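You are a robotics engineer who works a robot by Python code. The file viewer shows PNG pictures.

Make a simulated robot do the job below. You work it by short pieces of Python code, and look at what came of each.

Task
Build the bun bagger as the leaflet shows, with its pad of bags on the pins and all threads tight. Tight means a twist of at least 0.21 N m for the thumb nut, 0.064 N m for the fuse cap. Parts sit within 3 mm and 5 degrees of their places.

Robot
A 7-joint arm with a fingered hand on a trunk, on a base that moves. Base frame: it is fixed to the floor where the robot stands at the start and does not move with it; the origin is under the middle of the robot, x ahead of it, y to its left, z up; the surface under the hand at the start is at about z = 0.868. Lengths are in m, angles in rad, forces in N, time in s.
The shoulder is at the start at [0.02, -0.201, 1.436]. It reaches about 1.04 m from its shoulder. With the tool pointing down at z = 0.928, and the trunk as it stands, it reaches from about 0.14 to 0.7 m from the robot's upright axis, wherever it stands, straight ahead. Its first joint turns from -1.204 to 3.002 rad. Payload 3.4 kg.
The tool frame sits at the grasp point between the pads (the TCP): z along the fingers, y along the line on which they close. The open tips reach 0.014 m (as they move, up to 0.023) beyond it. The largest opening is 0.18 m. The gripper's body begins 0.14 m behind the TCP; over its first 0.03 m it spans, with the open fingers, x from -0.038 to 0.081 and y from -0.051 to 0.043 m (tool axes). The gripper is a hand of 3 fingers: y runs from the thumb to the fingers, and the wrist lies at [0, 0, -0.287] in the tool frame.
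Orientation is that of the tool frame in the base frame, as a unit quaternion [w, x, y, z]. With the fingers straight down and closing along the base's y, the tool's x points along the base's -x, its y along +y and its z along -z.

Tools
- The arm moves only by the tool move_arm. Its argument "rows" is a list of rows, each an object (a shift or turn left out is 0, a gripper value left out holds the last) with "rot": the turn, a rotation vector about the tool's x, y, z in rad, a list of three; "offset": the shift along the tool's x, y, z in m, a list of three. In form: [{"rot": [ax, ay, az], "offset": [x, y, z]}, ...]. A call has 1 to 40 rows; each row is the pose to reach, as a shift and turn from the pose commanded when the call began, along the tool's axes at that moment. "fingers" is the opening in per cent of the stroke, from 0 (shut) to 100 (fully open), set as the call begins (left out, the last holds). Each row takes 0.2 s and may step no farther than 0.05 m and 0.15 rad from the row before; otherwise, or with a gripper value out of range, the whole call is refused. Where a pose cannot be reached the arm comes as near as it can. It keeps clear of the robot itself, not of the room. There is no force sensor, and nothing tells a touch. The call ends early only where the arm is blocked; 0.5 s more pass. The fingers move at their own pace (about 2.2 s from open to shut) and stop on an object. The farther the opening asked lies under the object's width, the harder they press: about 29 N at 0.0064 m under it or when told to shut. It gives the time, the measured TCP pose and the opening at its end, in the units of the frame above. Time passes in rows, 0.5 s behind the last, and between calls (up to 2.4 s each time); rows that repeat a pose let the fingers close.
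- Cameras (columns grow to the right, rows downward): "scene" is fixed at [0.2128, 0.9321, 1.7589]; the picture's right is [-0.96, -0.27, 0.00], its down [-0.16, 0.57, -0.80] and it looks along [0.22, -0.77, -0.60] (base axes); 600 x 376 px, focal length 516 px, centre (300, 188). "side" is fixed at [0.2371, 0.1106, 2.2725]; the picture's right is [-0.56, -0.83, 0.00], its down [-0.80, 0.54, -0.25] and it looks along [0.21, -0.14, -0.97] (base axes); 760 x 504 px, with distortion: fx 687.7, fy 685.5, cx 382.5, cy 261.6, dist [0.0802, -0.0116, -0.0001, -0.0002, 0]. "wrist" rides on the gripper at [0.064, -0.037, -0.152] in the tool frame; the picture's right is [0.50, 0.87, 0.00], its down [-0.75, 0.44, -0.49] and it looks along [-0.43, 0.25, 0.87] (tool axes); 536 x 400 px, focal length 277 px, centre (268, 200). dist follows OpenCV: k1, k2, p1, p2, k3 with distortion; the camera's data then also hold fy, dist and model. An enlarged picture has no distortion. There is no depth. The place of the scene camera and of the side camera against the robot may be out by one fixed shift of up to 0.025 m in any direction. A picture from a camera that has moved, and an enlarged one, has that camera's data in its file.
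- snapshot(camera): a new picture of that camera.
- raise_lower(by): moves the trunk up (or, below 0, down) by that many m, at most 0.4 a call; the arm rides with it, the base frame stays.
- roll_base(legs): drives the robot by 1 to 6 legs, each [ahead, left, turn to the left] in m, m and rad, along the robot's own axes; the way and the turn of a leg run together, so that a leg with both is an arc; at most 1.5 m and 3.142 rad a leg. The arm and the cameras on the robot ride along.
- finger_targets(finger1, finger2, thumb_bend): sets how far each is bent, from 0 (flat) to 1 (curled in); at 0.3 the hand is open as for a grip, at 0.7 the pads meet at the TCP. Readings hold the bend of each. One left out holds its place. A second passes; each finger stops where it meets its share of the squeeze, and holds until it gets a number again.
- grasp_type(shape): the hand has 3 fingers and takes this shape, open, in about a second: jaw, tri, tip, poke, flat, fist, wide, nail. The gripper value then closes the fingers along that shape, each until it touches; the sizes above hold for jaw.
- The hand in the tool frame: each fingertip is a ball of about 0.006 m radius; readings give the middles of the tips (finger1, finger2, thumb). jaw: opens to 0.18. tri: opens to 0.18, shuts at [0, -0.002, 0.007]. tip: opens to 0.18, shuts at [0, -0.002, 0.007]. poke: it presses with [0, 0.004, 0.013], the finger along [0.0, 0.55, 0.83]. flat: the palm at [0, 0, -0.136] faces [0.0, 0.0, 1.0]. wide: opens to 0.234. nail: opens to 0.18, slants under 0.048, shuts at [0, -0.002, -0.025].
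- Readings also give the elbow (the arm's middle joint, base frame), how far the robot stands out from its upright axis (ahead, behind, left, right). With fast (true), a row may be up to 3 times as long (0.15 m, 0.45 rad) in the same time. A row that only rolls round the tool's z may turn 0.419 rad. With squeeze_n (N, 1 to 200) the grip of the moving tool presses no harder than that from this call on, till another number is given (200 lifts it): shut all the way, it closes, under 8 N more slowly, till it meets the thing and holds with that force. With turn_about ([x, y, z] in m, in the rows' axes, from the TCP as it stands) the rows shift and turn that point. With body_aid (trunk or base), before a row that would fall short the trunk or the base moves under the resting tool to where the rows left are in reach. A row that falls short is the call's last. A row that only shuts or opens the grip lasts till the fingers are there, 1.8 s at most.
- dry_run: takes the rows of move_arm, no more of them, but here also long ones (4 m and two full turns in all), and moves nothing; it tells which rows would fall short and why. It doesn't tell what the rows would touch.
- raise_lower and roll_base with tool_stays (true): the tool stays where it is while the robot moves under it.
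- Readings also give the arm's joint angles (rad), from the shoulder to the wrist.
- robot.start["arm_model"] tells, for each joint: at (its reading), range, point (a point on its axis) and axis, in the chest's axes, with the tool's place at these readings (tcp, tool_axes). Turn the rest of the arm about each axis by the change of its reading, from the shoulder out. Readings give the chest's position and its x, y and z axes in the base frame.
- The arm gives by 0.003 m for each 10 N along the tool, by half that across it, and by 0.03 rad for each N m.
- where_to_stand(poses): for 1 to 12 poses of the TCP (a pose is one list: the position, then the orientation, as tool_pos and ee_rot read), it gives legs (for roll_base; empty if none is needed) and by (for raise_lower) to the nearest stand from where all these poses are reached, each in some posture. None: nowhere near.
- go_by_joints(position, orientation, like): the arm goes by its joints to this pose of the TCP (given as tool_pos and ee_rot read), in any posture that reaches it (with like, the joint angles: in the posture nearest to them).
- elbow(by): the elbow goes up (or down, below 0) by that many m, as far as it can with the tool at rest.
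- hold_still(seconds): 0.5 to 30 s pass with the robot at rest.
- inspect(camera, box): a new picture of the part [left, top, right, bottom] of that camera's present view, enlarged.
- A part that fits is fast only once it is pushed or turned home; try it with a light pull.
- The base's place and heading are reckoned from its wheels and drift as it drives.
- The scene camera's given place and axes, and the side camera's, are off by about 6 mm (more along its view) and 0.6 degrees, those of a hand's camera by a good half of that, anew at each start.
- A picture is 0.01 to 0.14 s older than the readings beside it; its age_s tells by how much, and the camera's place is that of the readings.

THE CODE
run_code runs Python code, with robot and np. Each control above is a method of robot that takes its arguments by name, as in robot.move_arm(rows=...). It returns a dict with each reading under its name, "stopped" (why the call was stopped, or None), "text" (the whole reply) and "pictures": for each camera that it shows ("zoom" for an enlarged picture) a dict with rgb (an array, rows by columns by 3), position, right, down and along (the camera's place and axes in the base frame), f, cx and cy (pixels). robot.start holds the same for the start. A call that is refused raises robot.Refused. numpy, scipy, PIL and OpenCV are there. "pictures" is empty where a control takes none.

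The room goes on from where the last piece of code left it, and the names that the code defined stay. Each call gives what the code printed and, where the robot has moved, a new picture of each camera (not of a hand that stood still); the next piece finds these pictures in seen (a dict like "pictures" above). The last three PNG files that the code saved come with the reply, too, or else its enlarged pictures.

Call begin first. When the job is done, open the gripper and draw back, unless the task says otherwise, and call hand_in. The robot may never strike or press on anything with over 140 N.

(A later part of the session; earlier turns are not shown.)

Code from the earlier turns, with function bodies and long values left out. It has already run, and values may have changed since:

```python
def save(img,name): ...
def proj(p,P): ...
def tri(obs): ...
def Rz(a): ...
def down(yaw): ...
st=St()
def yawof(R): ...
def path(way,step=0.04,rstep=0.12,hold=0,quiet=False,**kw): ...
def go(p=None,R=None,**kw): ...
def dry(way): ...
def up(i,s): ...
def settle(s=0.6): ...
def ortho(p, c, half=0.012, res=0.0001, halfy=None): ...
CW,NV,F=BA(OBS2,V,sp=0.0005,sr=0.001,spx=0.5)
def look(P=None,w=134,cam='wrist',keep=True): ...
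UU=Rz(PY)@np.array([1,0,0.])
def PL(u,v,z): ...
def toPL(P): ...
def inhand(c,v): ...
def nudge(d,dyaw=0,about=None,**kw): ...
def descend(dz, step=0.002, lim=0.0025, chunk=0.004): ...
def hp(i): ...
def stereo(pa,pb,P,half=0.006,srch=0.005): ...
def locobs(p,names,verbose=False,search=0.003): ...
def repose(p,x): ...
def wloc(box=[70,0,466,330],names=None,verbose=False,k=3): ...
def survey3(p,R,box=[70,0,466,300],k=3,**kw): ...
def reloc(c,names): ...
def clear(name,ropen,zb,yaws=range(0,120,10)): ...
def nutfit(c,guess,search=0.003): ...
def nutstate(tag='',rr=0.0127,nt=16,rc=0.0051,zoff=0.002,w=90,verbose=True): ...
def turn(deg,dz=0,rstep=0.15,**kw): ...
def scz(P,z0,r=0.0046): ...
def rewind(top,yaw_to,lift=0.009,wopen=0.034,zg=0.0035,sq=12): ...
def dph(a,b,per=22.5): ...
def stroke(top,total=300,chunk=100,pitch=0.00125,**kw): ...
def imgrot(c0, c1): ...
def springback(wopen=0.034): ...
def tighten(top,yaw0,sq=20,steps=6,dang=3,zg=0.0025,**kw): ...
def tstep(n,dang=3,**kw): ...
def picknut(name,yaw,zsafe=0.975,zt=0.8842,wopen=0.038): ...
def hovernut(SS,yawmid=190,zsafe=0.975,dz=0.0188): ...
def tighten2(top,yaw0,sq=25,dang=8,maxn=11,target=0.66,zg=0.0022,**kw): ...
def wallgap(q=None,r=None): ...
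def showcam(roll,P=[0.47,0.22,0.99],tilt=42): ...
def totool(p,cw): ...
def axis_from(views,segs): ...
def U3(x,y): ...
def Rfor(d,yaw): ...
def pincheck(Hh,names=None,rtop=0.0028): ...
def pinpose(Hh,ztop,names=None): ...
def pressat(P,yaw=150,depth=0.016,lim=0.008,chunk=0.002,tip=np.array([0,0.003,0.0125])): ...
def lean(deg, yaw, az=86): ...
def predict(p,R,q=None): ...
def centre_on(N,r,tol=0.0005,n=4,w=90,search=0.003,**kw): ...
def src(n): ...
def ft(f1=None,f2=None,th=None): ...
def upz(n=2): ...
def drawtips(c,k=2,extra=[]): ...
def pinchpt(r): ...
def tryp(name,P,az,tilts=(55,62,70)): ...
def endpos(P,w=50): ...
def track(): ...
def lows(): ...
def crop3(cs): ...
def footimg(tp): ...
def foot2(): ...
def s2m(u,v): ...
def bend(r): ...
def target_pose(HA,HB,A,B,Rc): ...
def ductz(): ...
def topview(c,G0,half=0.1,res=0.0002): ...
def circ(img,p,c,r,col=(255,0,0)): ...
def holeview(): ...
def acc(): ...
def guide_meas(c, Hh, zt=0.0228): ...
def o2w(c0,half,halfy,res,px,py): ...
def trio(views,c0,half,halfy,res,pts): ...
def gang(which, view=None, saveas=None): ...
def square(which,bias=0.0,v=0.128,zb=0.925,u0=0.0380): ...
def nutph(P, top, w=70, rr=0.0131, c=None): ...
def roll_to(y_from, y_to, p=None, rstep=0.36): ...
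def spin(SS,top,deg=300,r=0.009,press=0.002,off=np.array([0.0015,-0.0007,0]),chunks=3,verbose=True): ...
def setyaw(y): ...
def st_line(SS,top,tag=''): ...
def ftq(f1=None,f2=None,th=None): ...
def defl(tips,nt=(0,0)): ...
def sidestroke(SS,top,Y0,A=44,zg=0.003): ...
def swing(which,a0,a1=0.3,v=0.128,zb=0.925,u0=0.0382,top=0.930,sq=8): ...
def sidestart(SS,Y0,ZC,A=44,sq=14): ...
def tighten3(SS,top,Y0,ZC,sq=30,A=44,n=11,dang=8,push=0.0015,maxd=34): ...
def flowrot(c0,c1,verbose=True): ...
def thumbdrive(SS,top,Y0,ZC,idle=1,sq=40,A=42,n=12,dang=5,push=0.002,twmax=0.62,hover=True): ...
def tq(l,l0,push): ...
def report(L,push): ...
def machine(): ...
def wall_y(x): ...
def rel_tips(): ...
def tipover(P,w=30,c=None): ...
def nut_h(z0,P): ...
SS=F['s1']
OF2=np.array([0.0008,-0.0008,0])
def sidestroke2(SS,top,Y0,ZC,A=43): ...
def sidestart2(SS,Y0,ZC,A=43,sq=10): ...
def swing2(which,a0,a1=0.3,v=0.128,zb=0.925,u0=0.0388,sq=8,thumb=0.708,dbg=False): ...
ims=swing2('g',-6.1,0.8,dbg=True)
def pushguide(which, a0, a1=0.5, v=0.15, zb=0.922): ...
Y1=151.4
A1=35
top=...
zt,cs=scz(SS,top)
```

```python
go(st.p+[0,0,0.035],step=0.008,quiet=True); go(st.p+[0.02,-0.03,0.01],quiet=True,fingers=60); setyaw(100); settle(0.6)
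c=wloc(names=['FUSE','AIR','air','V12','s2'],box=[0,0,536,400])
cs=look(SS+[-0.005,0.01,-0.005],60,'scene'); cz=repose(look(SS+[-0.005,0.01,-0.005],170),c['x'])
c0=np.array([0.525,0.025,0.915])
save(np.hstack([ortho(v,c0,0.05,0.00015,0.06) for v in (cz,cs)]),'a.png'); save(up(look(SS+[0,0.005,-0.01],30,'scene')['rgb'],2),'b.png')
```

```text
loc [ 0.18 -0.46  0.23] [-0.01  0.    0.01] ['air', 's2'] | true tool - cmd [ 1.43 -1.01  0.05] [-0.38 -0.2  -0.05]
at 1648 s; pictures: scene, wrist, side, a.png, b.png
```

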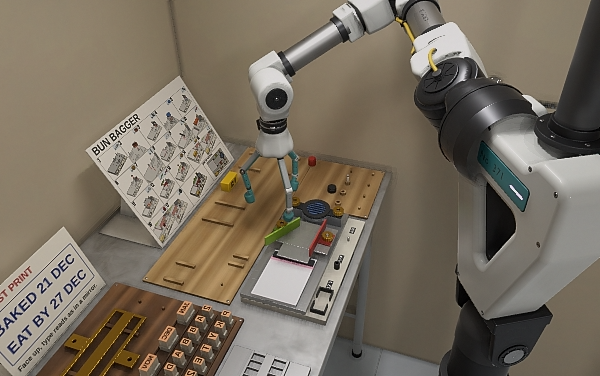

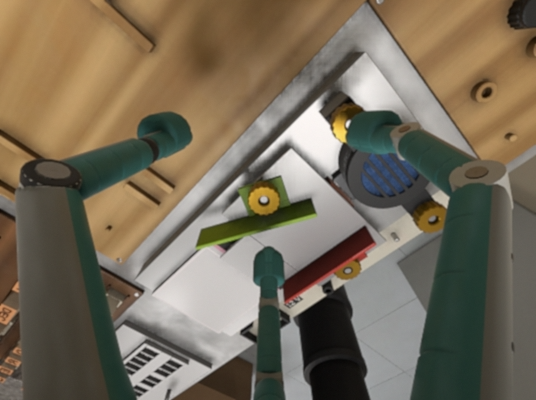

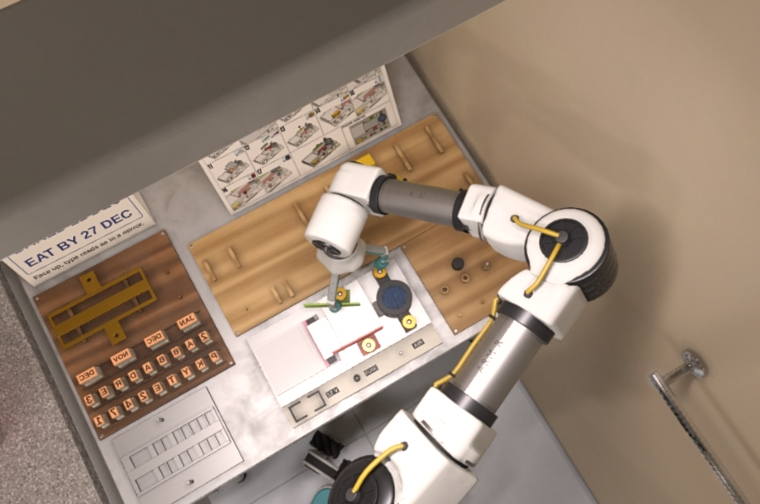

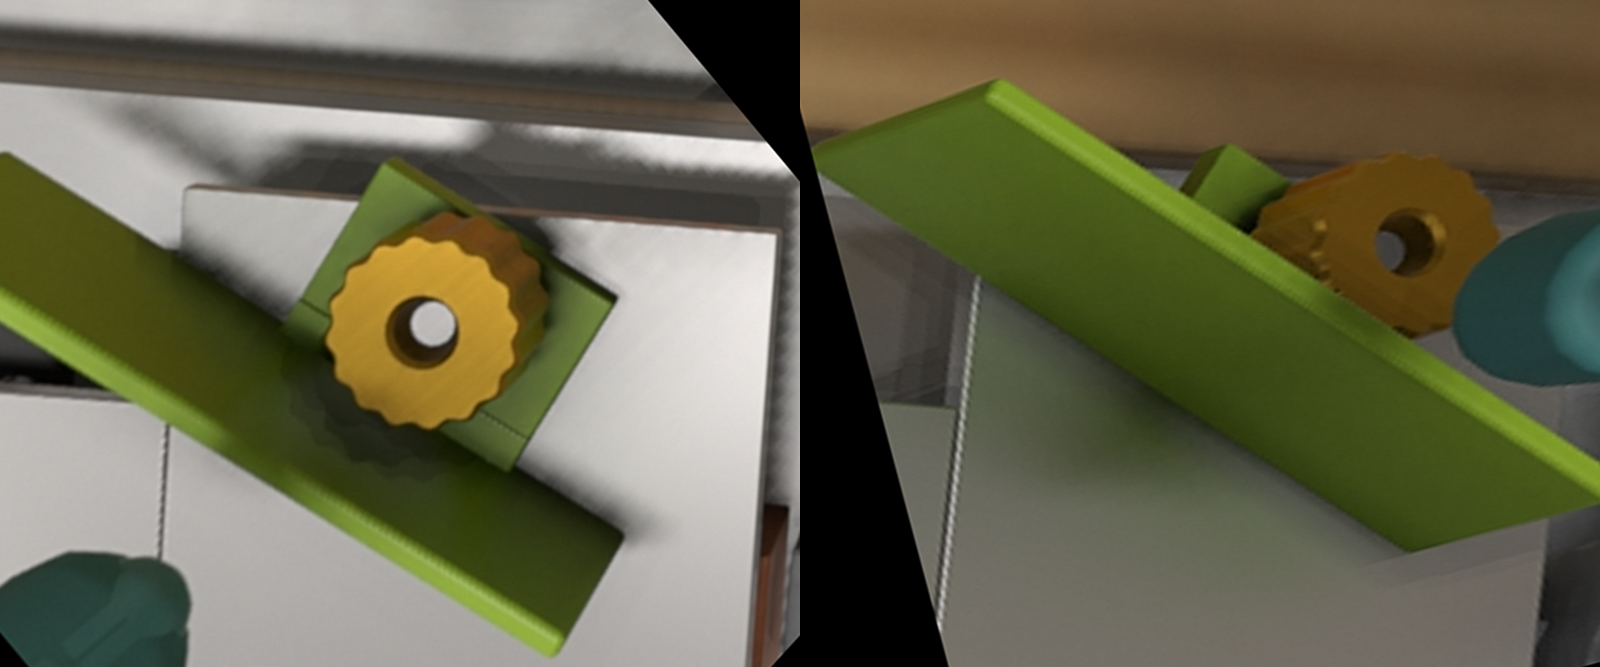

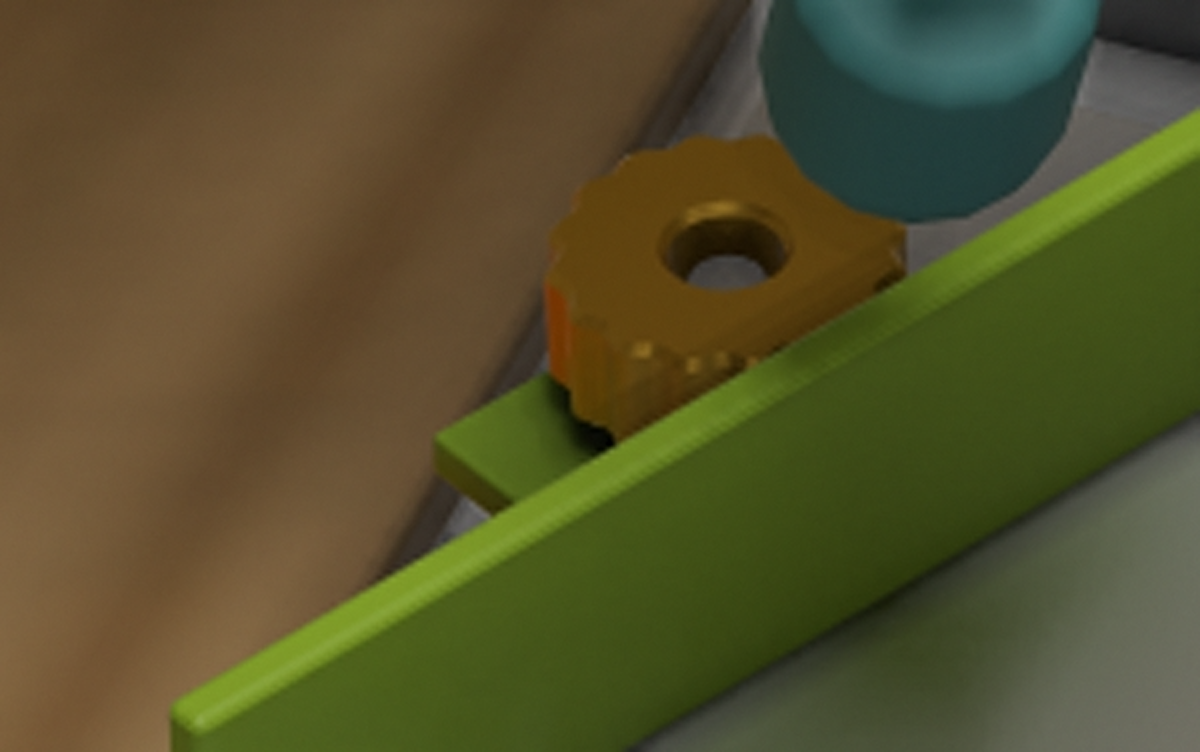

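```python
go([0.60,0.012,0.97],down(150),quiet=True); R=lean(22,150,az=0); print(dry([(np.array([0.605,0.012,0.915]),R)]))
go([0.605,0.012,0.915],R,step=0.012); settle(0.6)
c2=wloc(names=['air','AIR','FUSE','V12'],box=[0,0,536,400]); z=repose(look(SS+[0,0.008,-0.01],130),c2['x'])
save(up(z['rgb'],2),'a.png'); save(c2['rgb'],'b.png')
```

```text
every row is in reach
fingertips at the last pose, as now bent (base frame): [[0.63, -0.041, 0.898], [0.546, 0.011, 0.932], [0.63, 0.063, 0.898]]
None
t 1651.1 p [0.605  0.0121 0.9211] yaw 147.7 z [-0.391  0.004 -0.92 ] w 0.1085 err [0.  0.1 6.1] rerr [ 0.15  1.   -0.2 ] q [ 0.87  1.38 -1.27  1.33 -1.45  1.53 -0.68] elb [ 0.42 -0.14  1.32] 
NO LOC
loc [0. 0. 0.] [0. 0. 0.] [] | true tool - cmd [ 1.43 -0.22  5.35] [ 0.03  1.13 -0.07]
at 1652 s; pictures: scene, wrist, side, a.png, b.png
```

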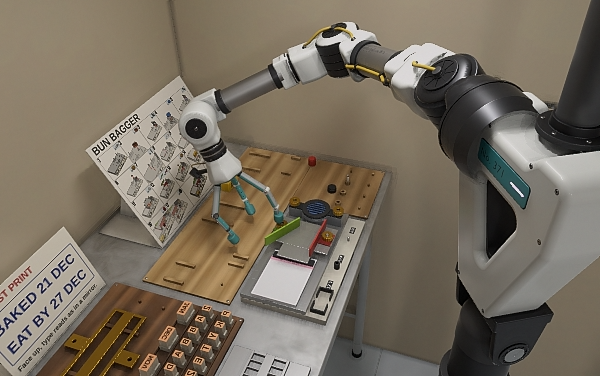

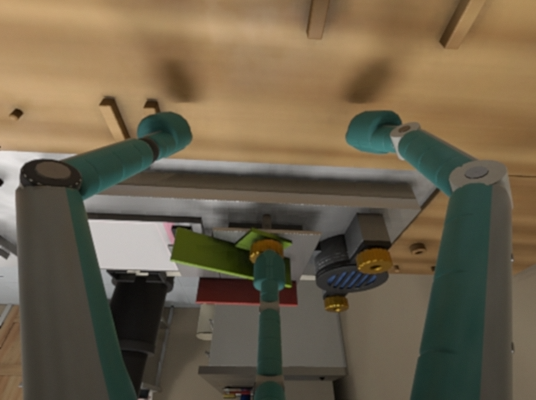

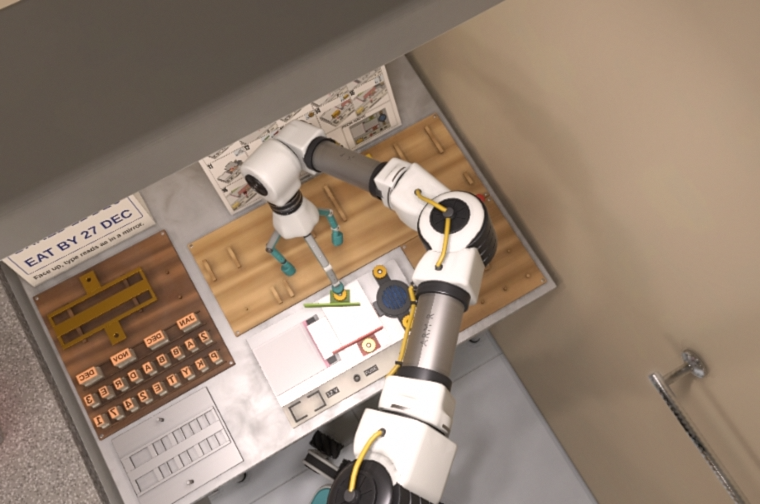

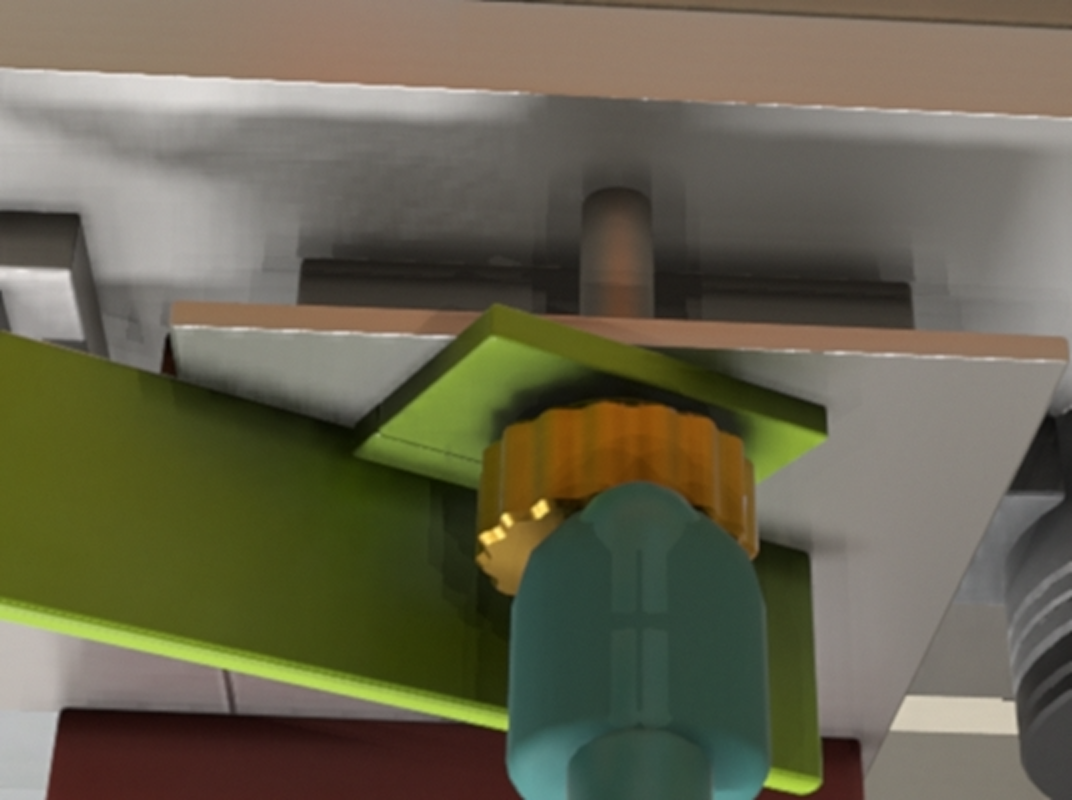

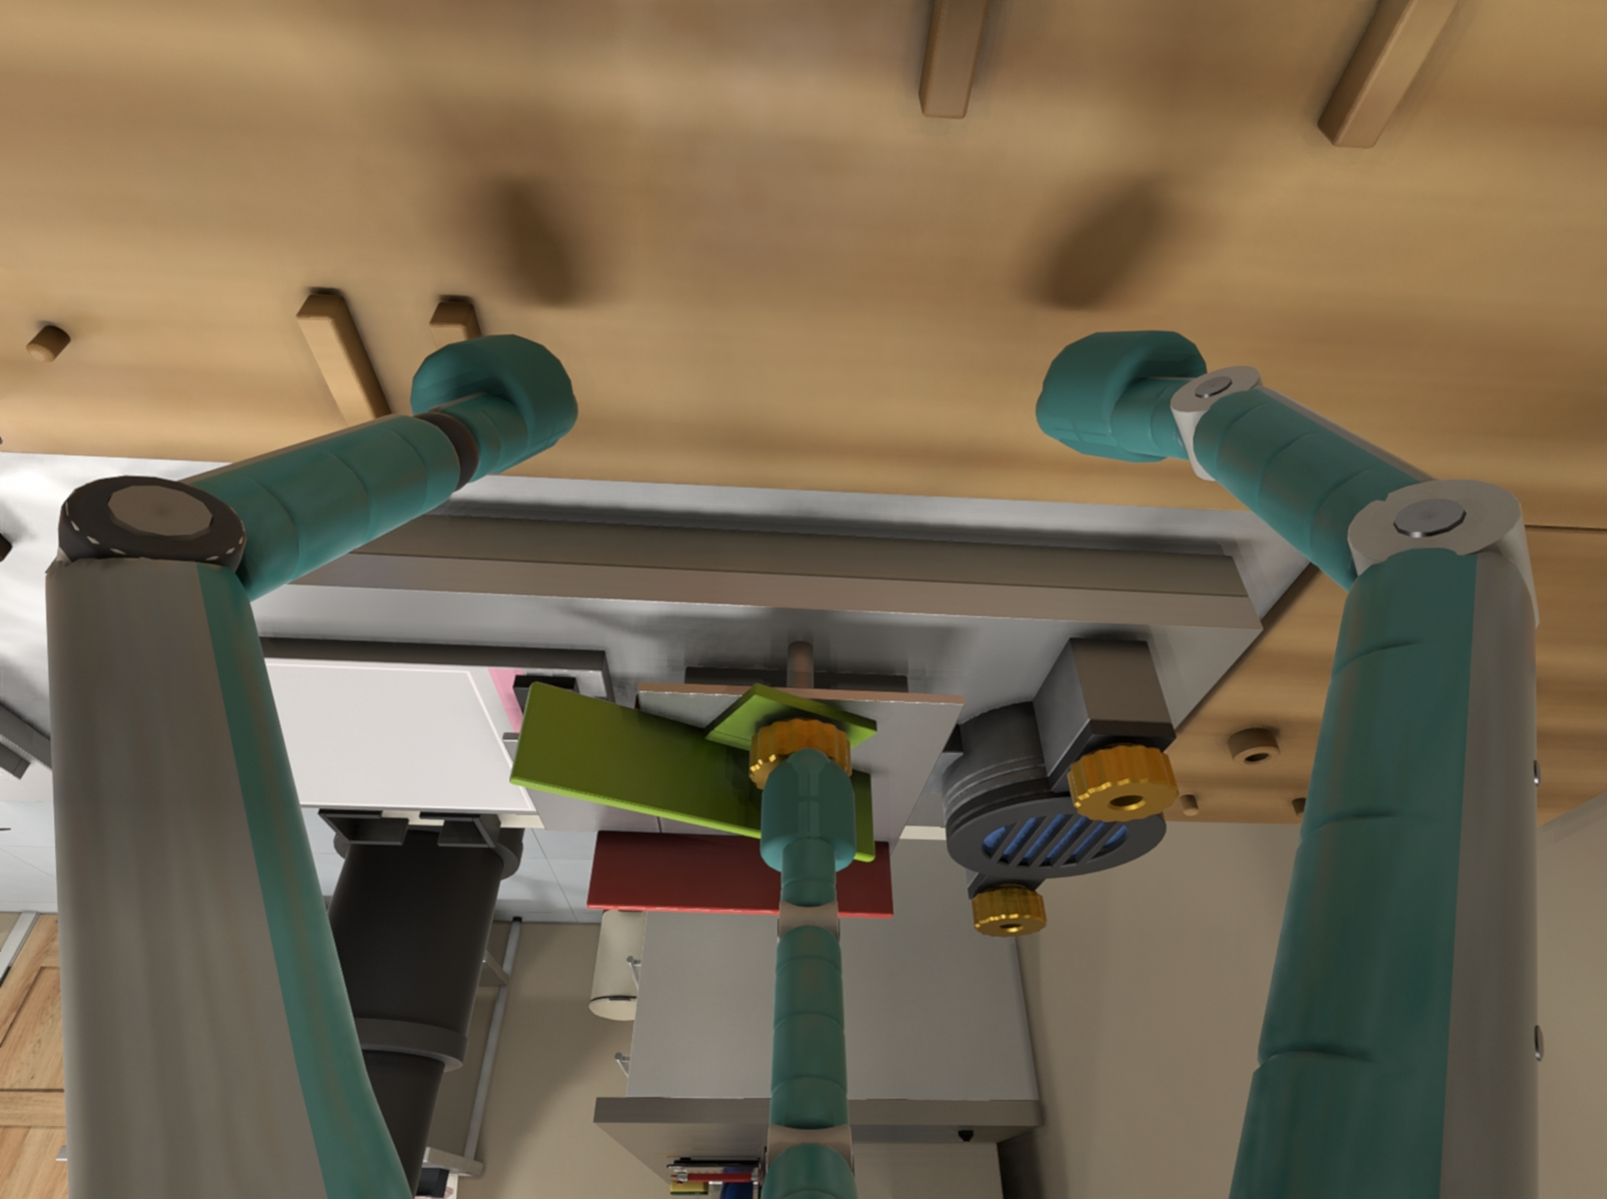

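```python
zlow=z
go(st.p+[0.01,0,0.03],step=0.008); settle(0.5)
c0=np.array([0.525,0.025,0.915])
def O(px,py): return proj(cz,o2w(c0,0.05,0.06,0.00015,px,py))[0]
for nm,pa,pb in (('tab +v corner',(387,166),(493,336)),('tab -v corner',(615,299),(827,437)),('wall bottom short',(624,536),(808,553)),('wall top short',(558,648),(818,785)),('plate corner -v',(779,234),(1066,360)),('plate corner +v',(185,190),(171,325)),('tab root +v',(283,327),(355,456))):
    X,e=tri([(cz,*O(*pa)),(zlow,pb[0]/2,pb[1]/2)]); print(nm,np.round(X,4),np.round(toPL(X)[:2]*1000,1),[list(map(float,x)) for x in e])
z=look(SS+[0,0.008,-0.01],130); save(up(z['rgb'],2),'a.png')
```

```text
t 1653.0 p [0.6159 0.0118 0.9458] yaw 148.0 z [-0.372  0.    -0.928] w 0.1073 err [ 0.9 -0.2  0.8] rerr [-0.02 -0.15 -0.11] q [ 0.9   1.41 -1.24  1.36 -1.46  1.57 -0.66] elb [ 0.42 -0.15  1.33] 
tab +v corner [0.551  0.0251 0.9188] [ 76.1 103. ] [[0.1, -0.3], [-0.5, 0.3]]
tab -v corner [ 0.5313 -0.0082  0.9188] [59.2 68.2] [[-0.2, 0.6], [0.7, -0.4]]
wall bottom short [ 0.4942 -0.0085  0.9139] [22.2 64.9] [[0.3, -0.8], [-0.9, 0.5]]
wall top short [ 0.4926 -0.0082  0.9409] [20.6 65.1] [[0.7, -1.8], [-2.0, 1.2]]
plate corner -v [ 0.5398 -0.0317  0.9148] [69.5 45.5] [[-0.1, 0.4], [0.5, -0.2]]
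plate corner +v [0.5466 0.057  0.915 ] [ 69.1 134.4] [[0.4, -0.8], [-1.1, 0.7]]
tab root +v [0.5273 0.0404 0.9189] [ 51.3 116.3] [[0.1, -0.2], [-0.3, 0.2]]
at 1653 s; pictures: scene, wrist, side, a.png
```

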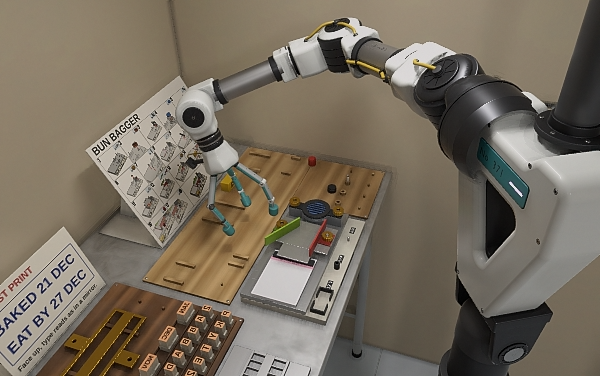

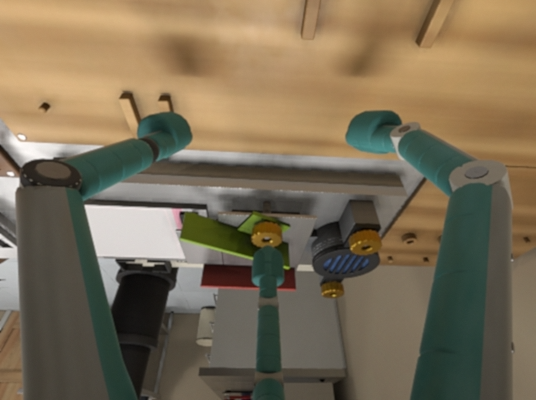

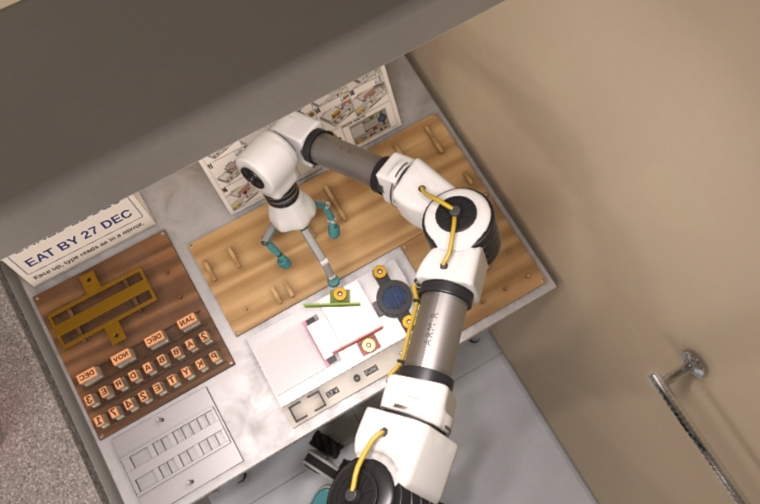

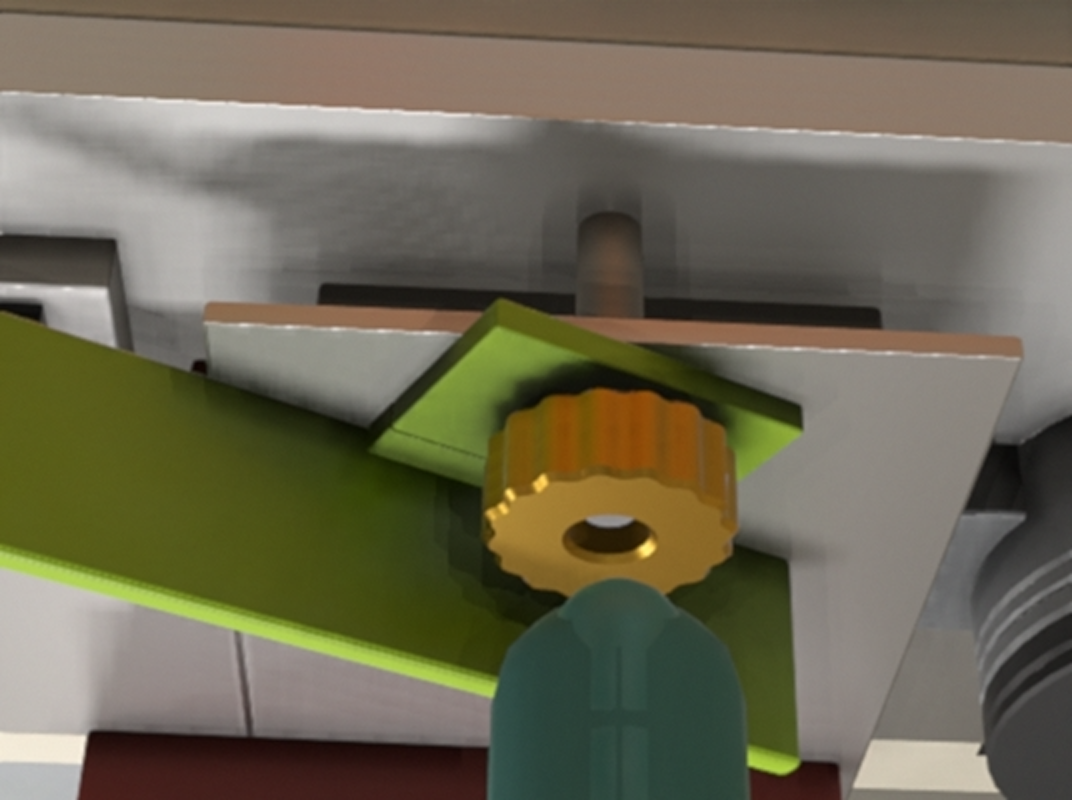

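```python
go([0.59,0.02,0.985],down(120),quiet=True,fingers=25)
pushguide('g',-28.4,a1=-10,v=0.145,zb=0.927)
an=gang('g'); pushguide('g',an,a1=0,zb=0.926)
def sidestart2(SS,Y0,ZC,A=43,sq=10):
    y0=yawof(st.R)%360; go([SS[0]-OF2[0],SS[1]-OF2[1],0.975],quiet=True,squeeze_n=sq); roll_to(y0,Y0+A)
    ftq(bend(0.0245),bend(0.056),bend(0.0245)); go([st.p[0],st.p[1],ZC],step=0.005,quiet=True)
top=0.9325
sidestart2(SS,Y1,top+0.0053,A=A1)
for k in range(4):
    hit=sidestroke2(SS,top,Y1,top+0.0053,A=A1); an=gang('g')
    if hit or an is None or abs(an)>6: break
    top-=0.00023
zt,cs=scz(SS,top); save(cs['rgb'],'a.png')
```

```text
guide g angle -10.34  wall centre u 40.6 n 3 v range [106. 146.]
guide g angle -28.20  wall centre u 36.7 n 54 v range [ 64. 119.]
guide g angle -28.24  wall centre u 36.7 n 53 v range [ 64. 119.]
g no fit
guide g angle -28.29  wall centre u 36.9 n 50 v range [ 66. 118.]
top 0.9325 lag 1.8 tw -0.00 up -0.3 [0.1 2.4] [[18.0, 9.0], [0.0, -14.0]] 
guide g angle -13.09  wall centre u 37.9 n 70 v range [ 66. 153.]
   scene top z 0.9322 lat 0.3 r 4.31 s 1.87
at 1683 s; pictures: scene, wrist, side, a.png
```

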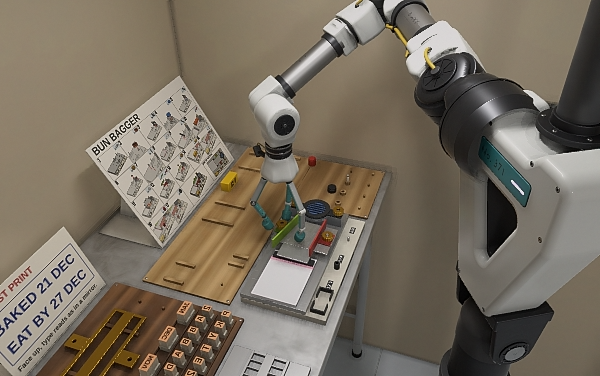

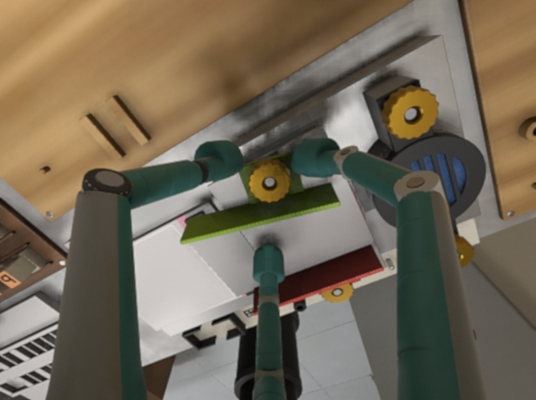

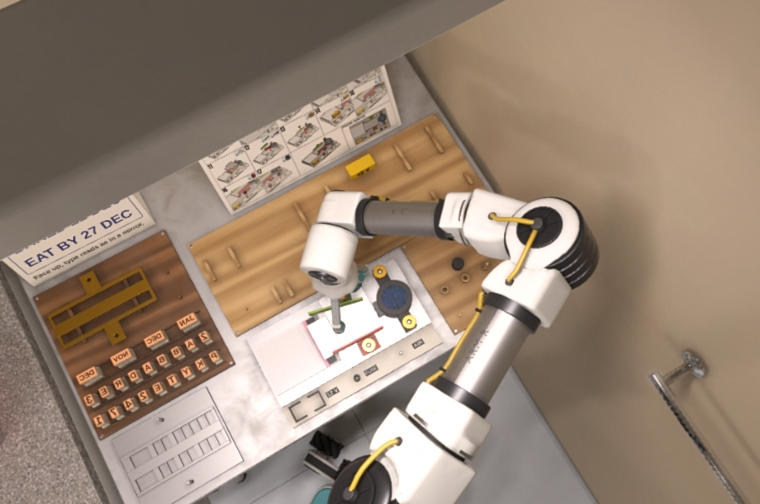

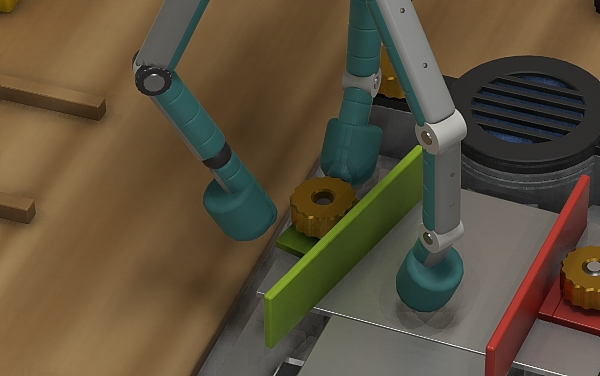

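```python
top=0.9323
for k in range(5):
    hit=sidestroke2(SS,top,Y1,top+0.0053,A=A1); an=gang('g')
    if hit or an is None or abs(an)>20: break
    top-=0.00023
zt,cs=scz(SS,top); save(cs['rgb'],'a.png')
```

```text
top 0.9323 lag 2.9 tw -0.03 up 1.3 [-0.5  2.2] [[17.0, 8.0], [0.0, -15.0]] 
guide g angle -13.16  wall centre u 37.9 n 73 v range [ 64. 153.]
top 0.9321 lag -0.8 tw 0.04 up -0.4 [-0.7  2.7] [[16.0, 9.0], [-0.0, -15.0]] 
guide g angle -13.18  wall centre u 37.9 n 73 v range [ 52. 153.]
top 0.9318 lag 0.4 tw 0.17 up 1.5 [-1.3  2.7] [[17.0, 10.0], [-0.0, -15.0]] 
guide g angle -13.26  wall centre u 37.8 n 73 v range [ 64. 153.]
top 0.9316 lag 0.8 tw 0.09 up 1.1 [-0.7  2.5] [[17.0, 10.0], [-0.0, -15.0]] 
guide g angle -13.26  wall centre u 37.8 n 74 v range [ 53. 153.]
top 0.9314 lag 2.8 tw 0.31 up 0.6 [-0.7  3.1] [[17.0, 10.0], [-0.0, -15.0]] 
guide g angle -13.27  wall centre u 37.7 n 77 v range [ 53. 153.]
   scene top z 0.9310 lat 0.2 r 4.38 s 1.49
at 1717 s; pictures: scene, wrist, side, a.png
```

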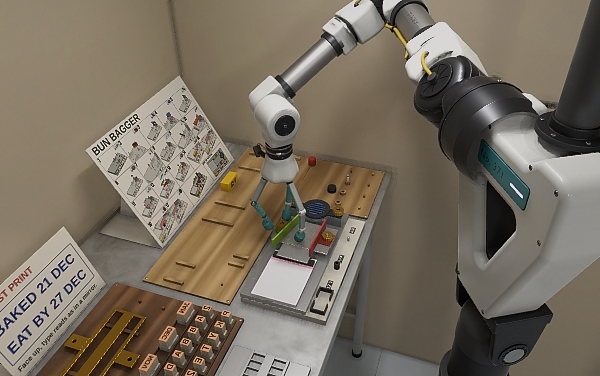

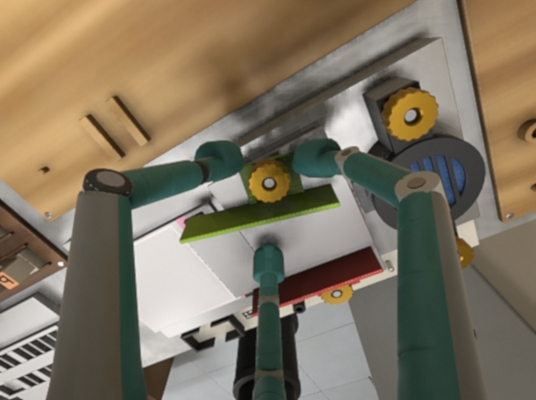

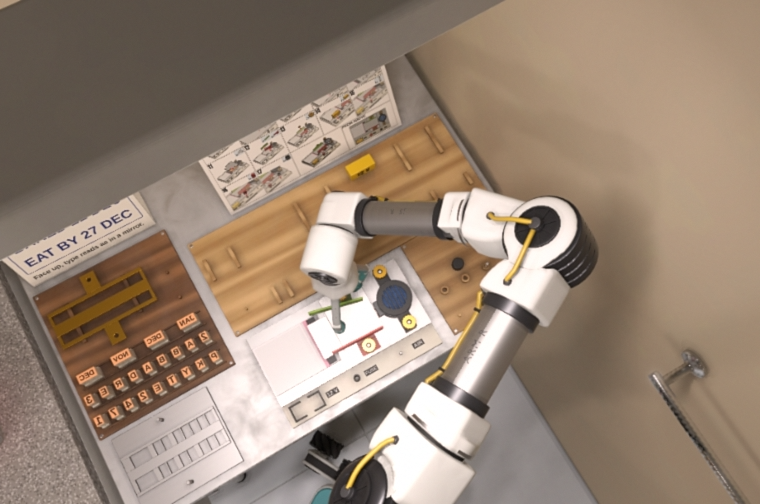

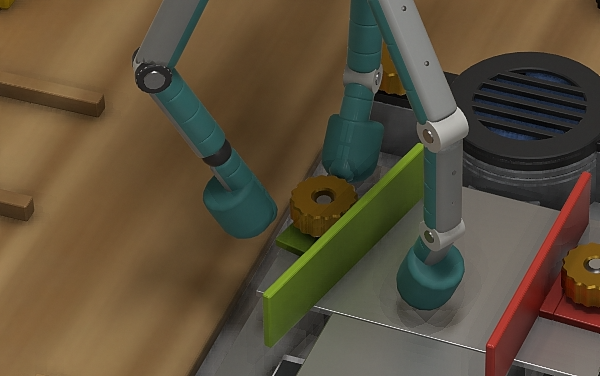

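```python
go(st.p+[0,0,0.035],step=0.008,quiet=True)
def pushguide(which,a0,a1=0.5,v=0.150,zb=0.925,n=14):
    u0=0.0388 if which=='g' else -0.0388; R=down(85.4); uw=u0-np.tan(np.radians(a0))*(v-0.0898)
    p=PL(uw+0.00175+0.005+0.004,v,zb+0.007)+R[:,1]*0.010-np.array([0.001,-0.0005,0])
    go([st.p[0],st.p[1],0.975],quiet=True,squeeze_n=12); go([p[0],p[1],0.975],quiet=True); setyaw(85.4)
    ftq(bend(0.045),bend(0.045),bend(0.010)); go(p,step=0.008,quiet=True); go(st.p-UU*0.004,step=0.001,quiet=True)
    for i in range(n):
        an=gang(which); print('      xy',np.round(upz(1)*1000,1))
        if an is None or an>a1-0.45: break
        go(st.p-UU*min(0.0025,max(0.0005,0.8*(v-0.0898)*np.radians(a1-an))),step=0.0007,quiet=True)
    go(st.p+UU*0.004,step=0.002,quiet=True); go([st.p[0],st.p[1],0.975],step=0.012,quiet=True); return gang(which)
pushguide('g',-13.3,a1=0.5); gang('r')
```

```text
guide g angle -13.18  wall centre u 37.6 n 53 v range [ 73. 154.]
      xy [ 2.4 -1.  -1.1]
guide g angle -13.21  wall centre u 37.6 n 58 v range [ 67. 153.]
      xy [1.9 0.  1.5]
guide g angle -11.73  wall centre u 37.6 n 59 v range [ 64. 158.]
      xy [ 2.   0.1 -0.1]
guide g angle -9.59  wall centre u 37.6 n 66 v range [ 53. 158.]
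      xy [ 1.5 -0.7  0.6]
guide g angle -7.03  wall centre u 37.7 n 62 v range [ 52. 151.]
      xy [ 0.8 -1.5 -0.2]
guide g angle -4.39  wall centre u 37.6 n 61 v range [ 52. 158.]
      xy [ 1.3 -1.7 -0.4]
guide g angle -1.60  wall centre u 37.6 n 57 v range [ 52. 158.]
      xy [ 1.1 -0.2  1.2]
guide g angle 0.66  wall centre u 37.4 n 50 v range [ 52. 157.]
      xy [ 1.   0.1 -0.6]
guide g angle 0.60  wall centre u 37.5 n 53 v range [ 52. 157.]
guide r angle -1.74  wall centre u -39.5 n 107 v range [ 52. 158.]
at 1734 s; pictures: scene, wrist, side, 4706_zoom.png, 4709_zoom.png, 4710_zoom.png
```

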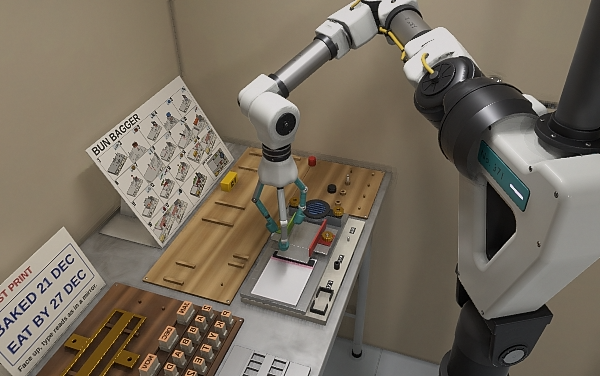

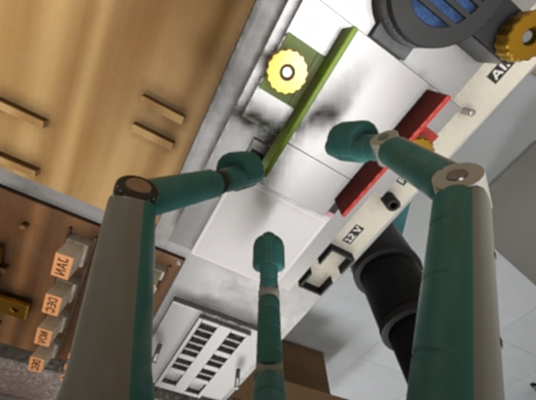

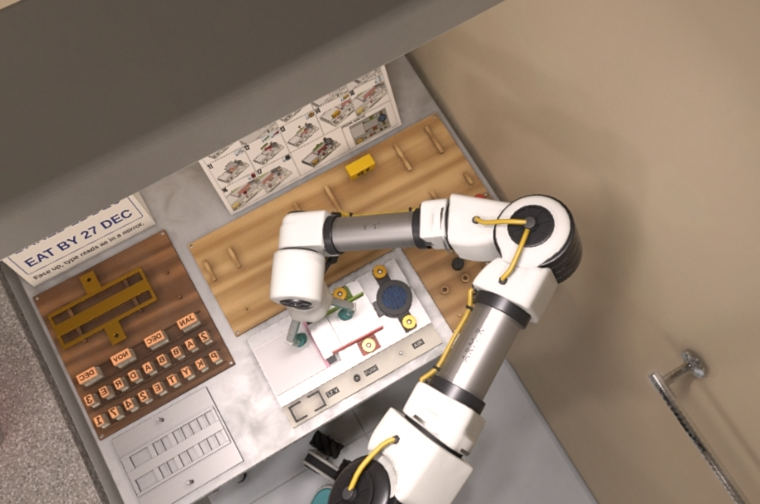

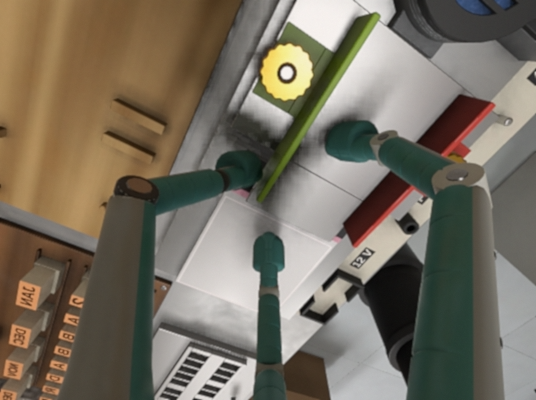

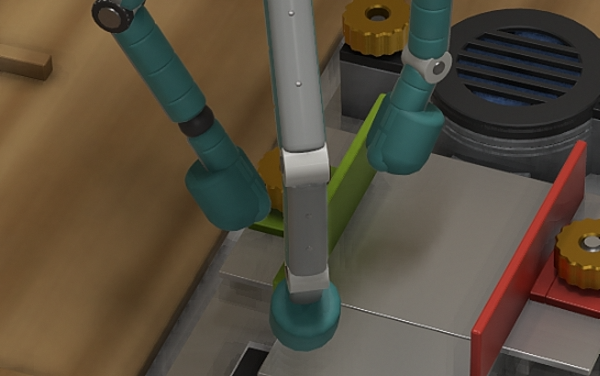

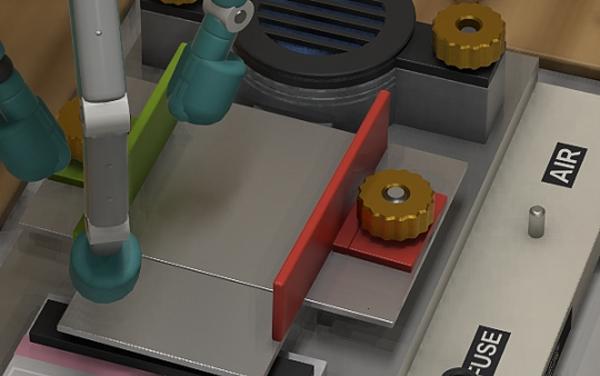

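```python
top=0.9311
L,c0,c1=thumbdrive(SS,top,145.4,top+0.0053,idle=2,A=32,n=8,twmax=0.8)
report(L,0.002); gang('g'); gang('r')
```

```text
open yaw 177 ph 21.4(6) tw 0.05 nut in hand [-0.5  0.7] up 0.1 [[24.0, 14.0], [-49.0, 30.0], [0.0, -24.0]] 
shut yaw 177 ph 21.4(6) tw 0.04 nut in hand [-0.2  4.9] up 1.5 [[24.0, 14.0], [-49.0, 30.0], [-0.0, -13.0]] 
     yaw 172 ph 21.2(6) tw 0.12 nut in hand [0.9 4.6] up 0.5 [[24.0, 14.0], [-49.0, 30.0], [-0.0, -13.0]] 
     yaw 167 ph 19.5(7) tw 0.01 nut in hand [0.8 4.7] up 1.2 [[24.0, 14.0], [-49.0, 30.0], [-0.0, -13.0]] 
     yaw 162 ph 15.6(7) tw 0.20 nut in hand [0.9 4.6] up 1.0 [[24.0, 14.0], [-49.0, 30.0], [-0.0, -13.0]] 
     yaw 157 ph 15.1(8) tw 0.39 nut in hand [1.8 4.5] up 2.0 [[24.0, 14.0], [-49.0, 30.0], [-0.0, -13.0]] 
     yaw 152 ph 9.5(8) tw 0.09 nut in hand [2.  4.6] up 1.0 [[24.0, 14.0], [-49.0, 30.0], [-0.0, -12.0]] 
     yaw 147 ph 4.1(9) tw 0.24 nut in hand [1.3 4.7] up 2.2 [[24.0, 14.0], [-49.0, 30.0], [-0.0, -13.0]] 
     yaw 142 ph 22.1(7) tw 0.06 nut in hand [1.9 4.4] up 0.5 [[24.0, 14.0], [-49.0, 30.0], [-0.0, -13.0]] 
     yaw 137 ph 17.8(9) tw 0.29 nut in hand [1.7 4.7] up 2.0 [[24.0, 14.0], [-49.0, 30.0], [-0.0, -13.0]] 
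flow: n 73 inl 61 floor 1 shift [-2.21 -5.78 -1.26] rot deg [-0.462  0.25  -0.402] => torque 0.23 N m
open yaw 137 ph 17.6(8) tw 0.02 nut in hand [-0.1 -0.4] up 0.6 [[24.0, 14.0], [-49.0, 30.0], [-0.0, -29.0]] 
turned 0.1  T 0.01 Fx 1 Fy 45  tw 0.01
turned 0.3  T 0.07 Fx 8 Fy 43  tw 0.08
turned 2.0  T 0.07 Fx 8 Fy 44  tw -0.03
turned 5.8  T 0.08 Fx 9 Fy 43  tw 0.17
turned 6.3  T 0.12 Fx 14 Fy 43  tw 0.35
turned 12.0  T 0.13 Fx 16 Fy 43  tw 0.05
turned 17.4  T 0.09 Fx 11 Fy 44  tw 0.20
turned 21.8  T 0.12 Fx 15 Fy 41  tw 0.03
turned 26.1  T 0.11 Fx 13 Fy 44  tw 0.25
end: nut turned 26.3
guide g angle 0.13  wall centre u 37.5 n 69 v range [ 53. 155.]
guide r angle -1.77  wall centre u -39.5 n 106 v range [ 52. 157.]
at 1751 s; pictures: scene, wrist, side, 4759_zoom.png, 4760_zoom.png, 4761_zoom.png
```

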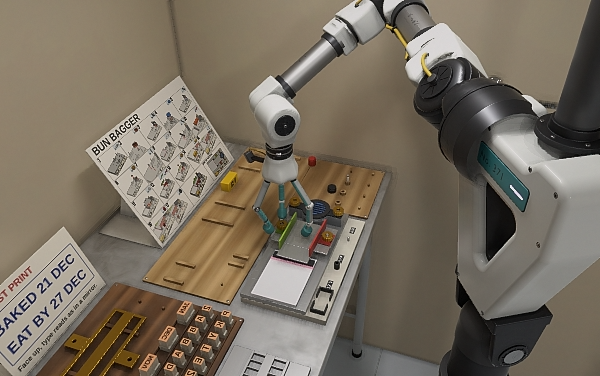

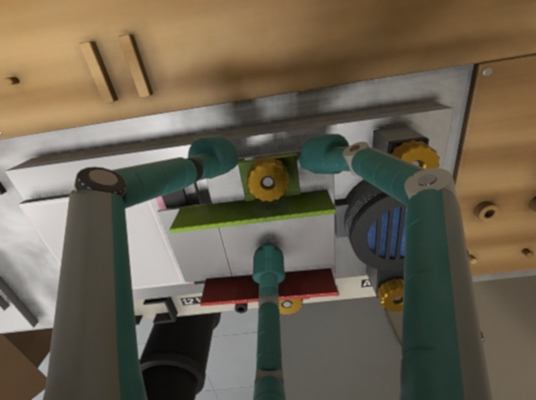

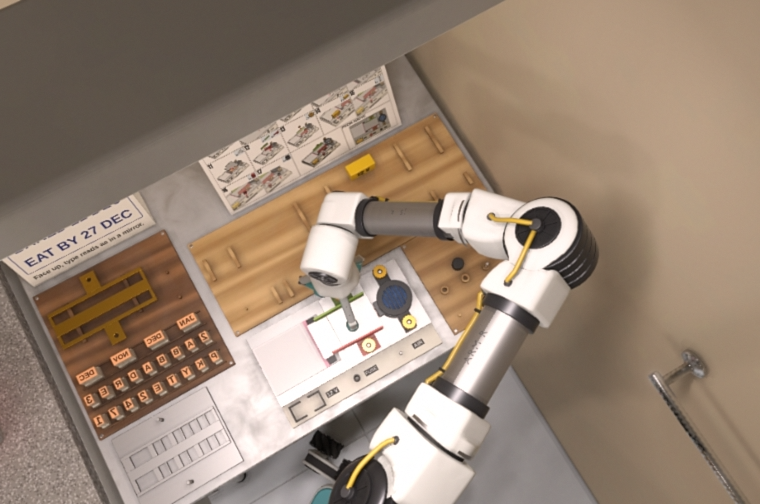

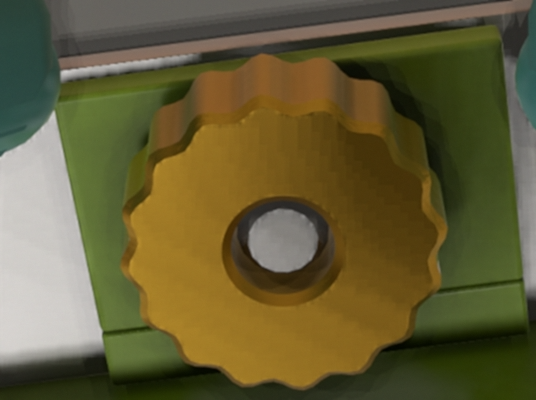

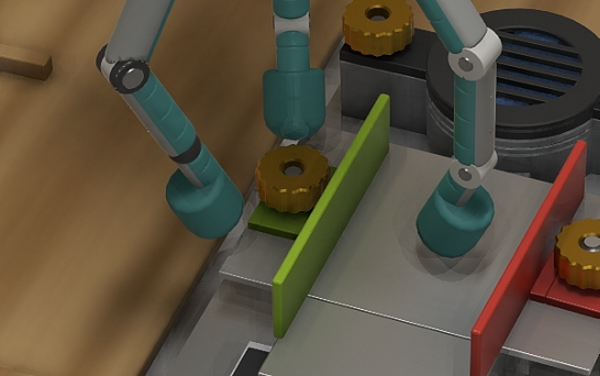

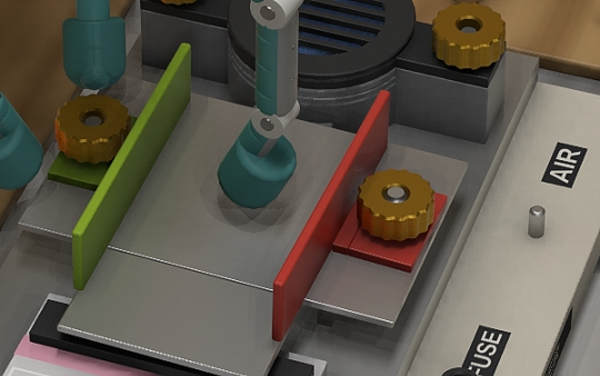

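```python
top=0.9309
go([st.p[0],st.p[1],top+0.0053],quiet=True,squeeze_n=10); ftq(bend(0.0245),bend(0.056),bend(0.0245))
for k in range(11):
    hit=sidestroke2(SS,top,Y1,top+0.0052,A=A1); an=gang('g')
    if hit or an is None or abs(an)>3: break
    top=max(top-0.00023,0.9292)
gang('r'); zt,cs=scz(SS,top); save(cs['rgb'],'a.png')
```

```text
top 0.9309 lag 0.1 tw 0.21 up 1.0 [-0.5  2.6] [[16.0, 9.0], [0.0, -14.0]] 
guide g angle 0.04  wall centre u 37.5 n 75 v range [ 52. 156.]
top 0.9307 lag 0.3 tw 0.12 up -0.0 [-0.1  2.5] [[18.0, 10.0], [0.0, -15.0]] 
guide g angle -0.02  wall centre u 37.6 n 78 v range [ 52. 156.]
top 0.9304 lag 0.2 tw 0.07 up 0.5 [-0.3  2.6] [[17.0, 10.0], [0.0, -15.0]] 
guide g angle -0.10  wall centre u 37.5 n 80 v range [ 52. 156.]
top 0.9302 lag -0.3 tw -0.03 up 0.2 [-0.4  2. ] [[16.0, 9.0], [0.0, -16.0]] 
guide g angle -0.07  wall centre u 37.5 n 79 v range [ 52. 157.]
top 0.9300 lag 0.9 tw 0.33 up -1.1 [0.6 2. ] [[17.0, 9.0], [0.0, -14.0]] 
guide g angle -0.15  wall centre u 37.4 n 78 v range [ 52. 156.]
top 0.9298 lag 2.5 tw 0.23 up 1.0 [-0.6  2.9] [[16.0, 9.0], [-0.0, -15.0]] 
guide g angle -0.14  wall centre u 37.4 n 78 v range [ 52. 157.]
top 0.9295 lag 0.7 tw 0.01 up 0.7 [-0.7  2.4] [[16.0, 9.0], [-0.0, -15.0]] 
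guide g angle -0.15  wall centre u 37.4 n 82 v range [ 52. 157.]
top 0.9293 lag 1.0 tw -0.01 up -0.1 [-0.5  2.7] [[17.0, 9.0], [1.0, -14.0]] 
guide g angle -0.18  wall centre u 37.4 n 81 v range [ 52. 157.]
top 0.9292 lag 1.3 tw 0.39 up 1.0 [-0.3  2.7] [[17.0, 9.0], [-0.0, -14.0]] 
guide g angle -0.24  wall centre u 37.4 n 81 v range [ 52. 157.]
top 0.9292 lag 0.0 tw 0.27 up -0.1 [0.2 2.3] [[17.0, 10.0], [0.0, -16.0]] 
guide g angle -0.27  wall centre u 37.4 n 82 v range [ 52. 157.]
top 0.9292 lag 0.5 tw 0.19 up 0.4 [0.1 2.2] [[17.0, 8.0], [0.0, -15.0]] 
guide g angle -0.29  wall centre u 37.4 n 78 v range [ 52. 157.]
guide r angle -1.76  wall centre u -39.1 n 107 v range [ 52. 158.]
   scene top z 0.9300 lat 0.4 r 4.93 s 1.52
at 1824 s; pictures: scene, wrist, side, a.png
```

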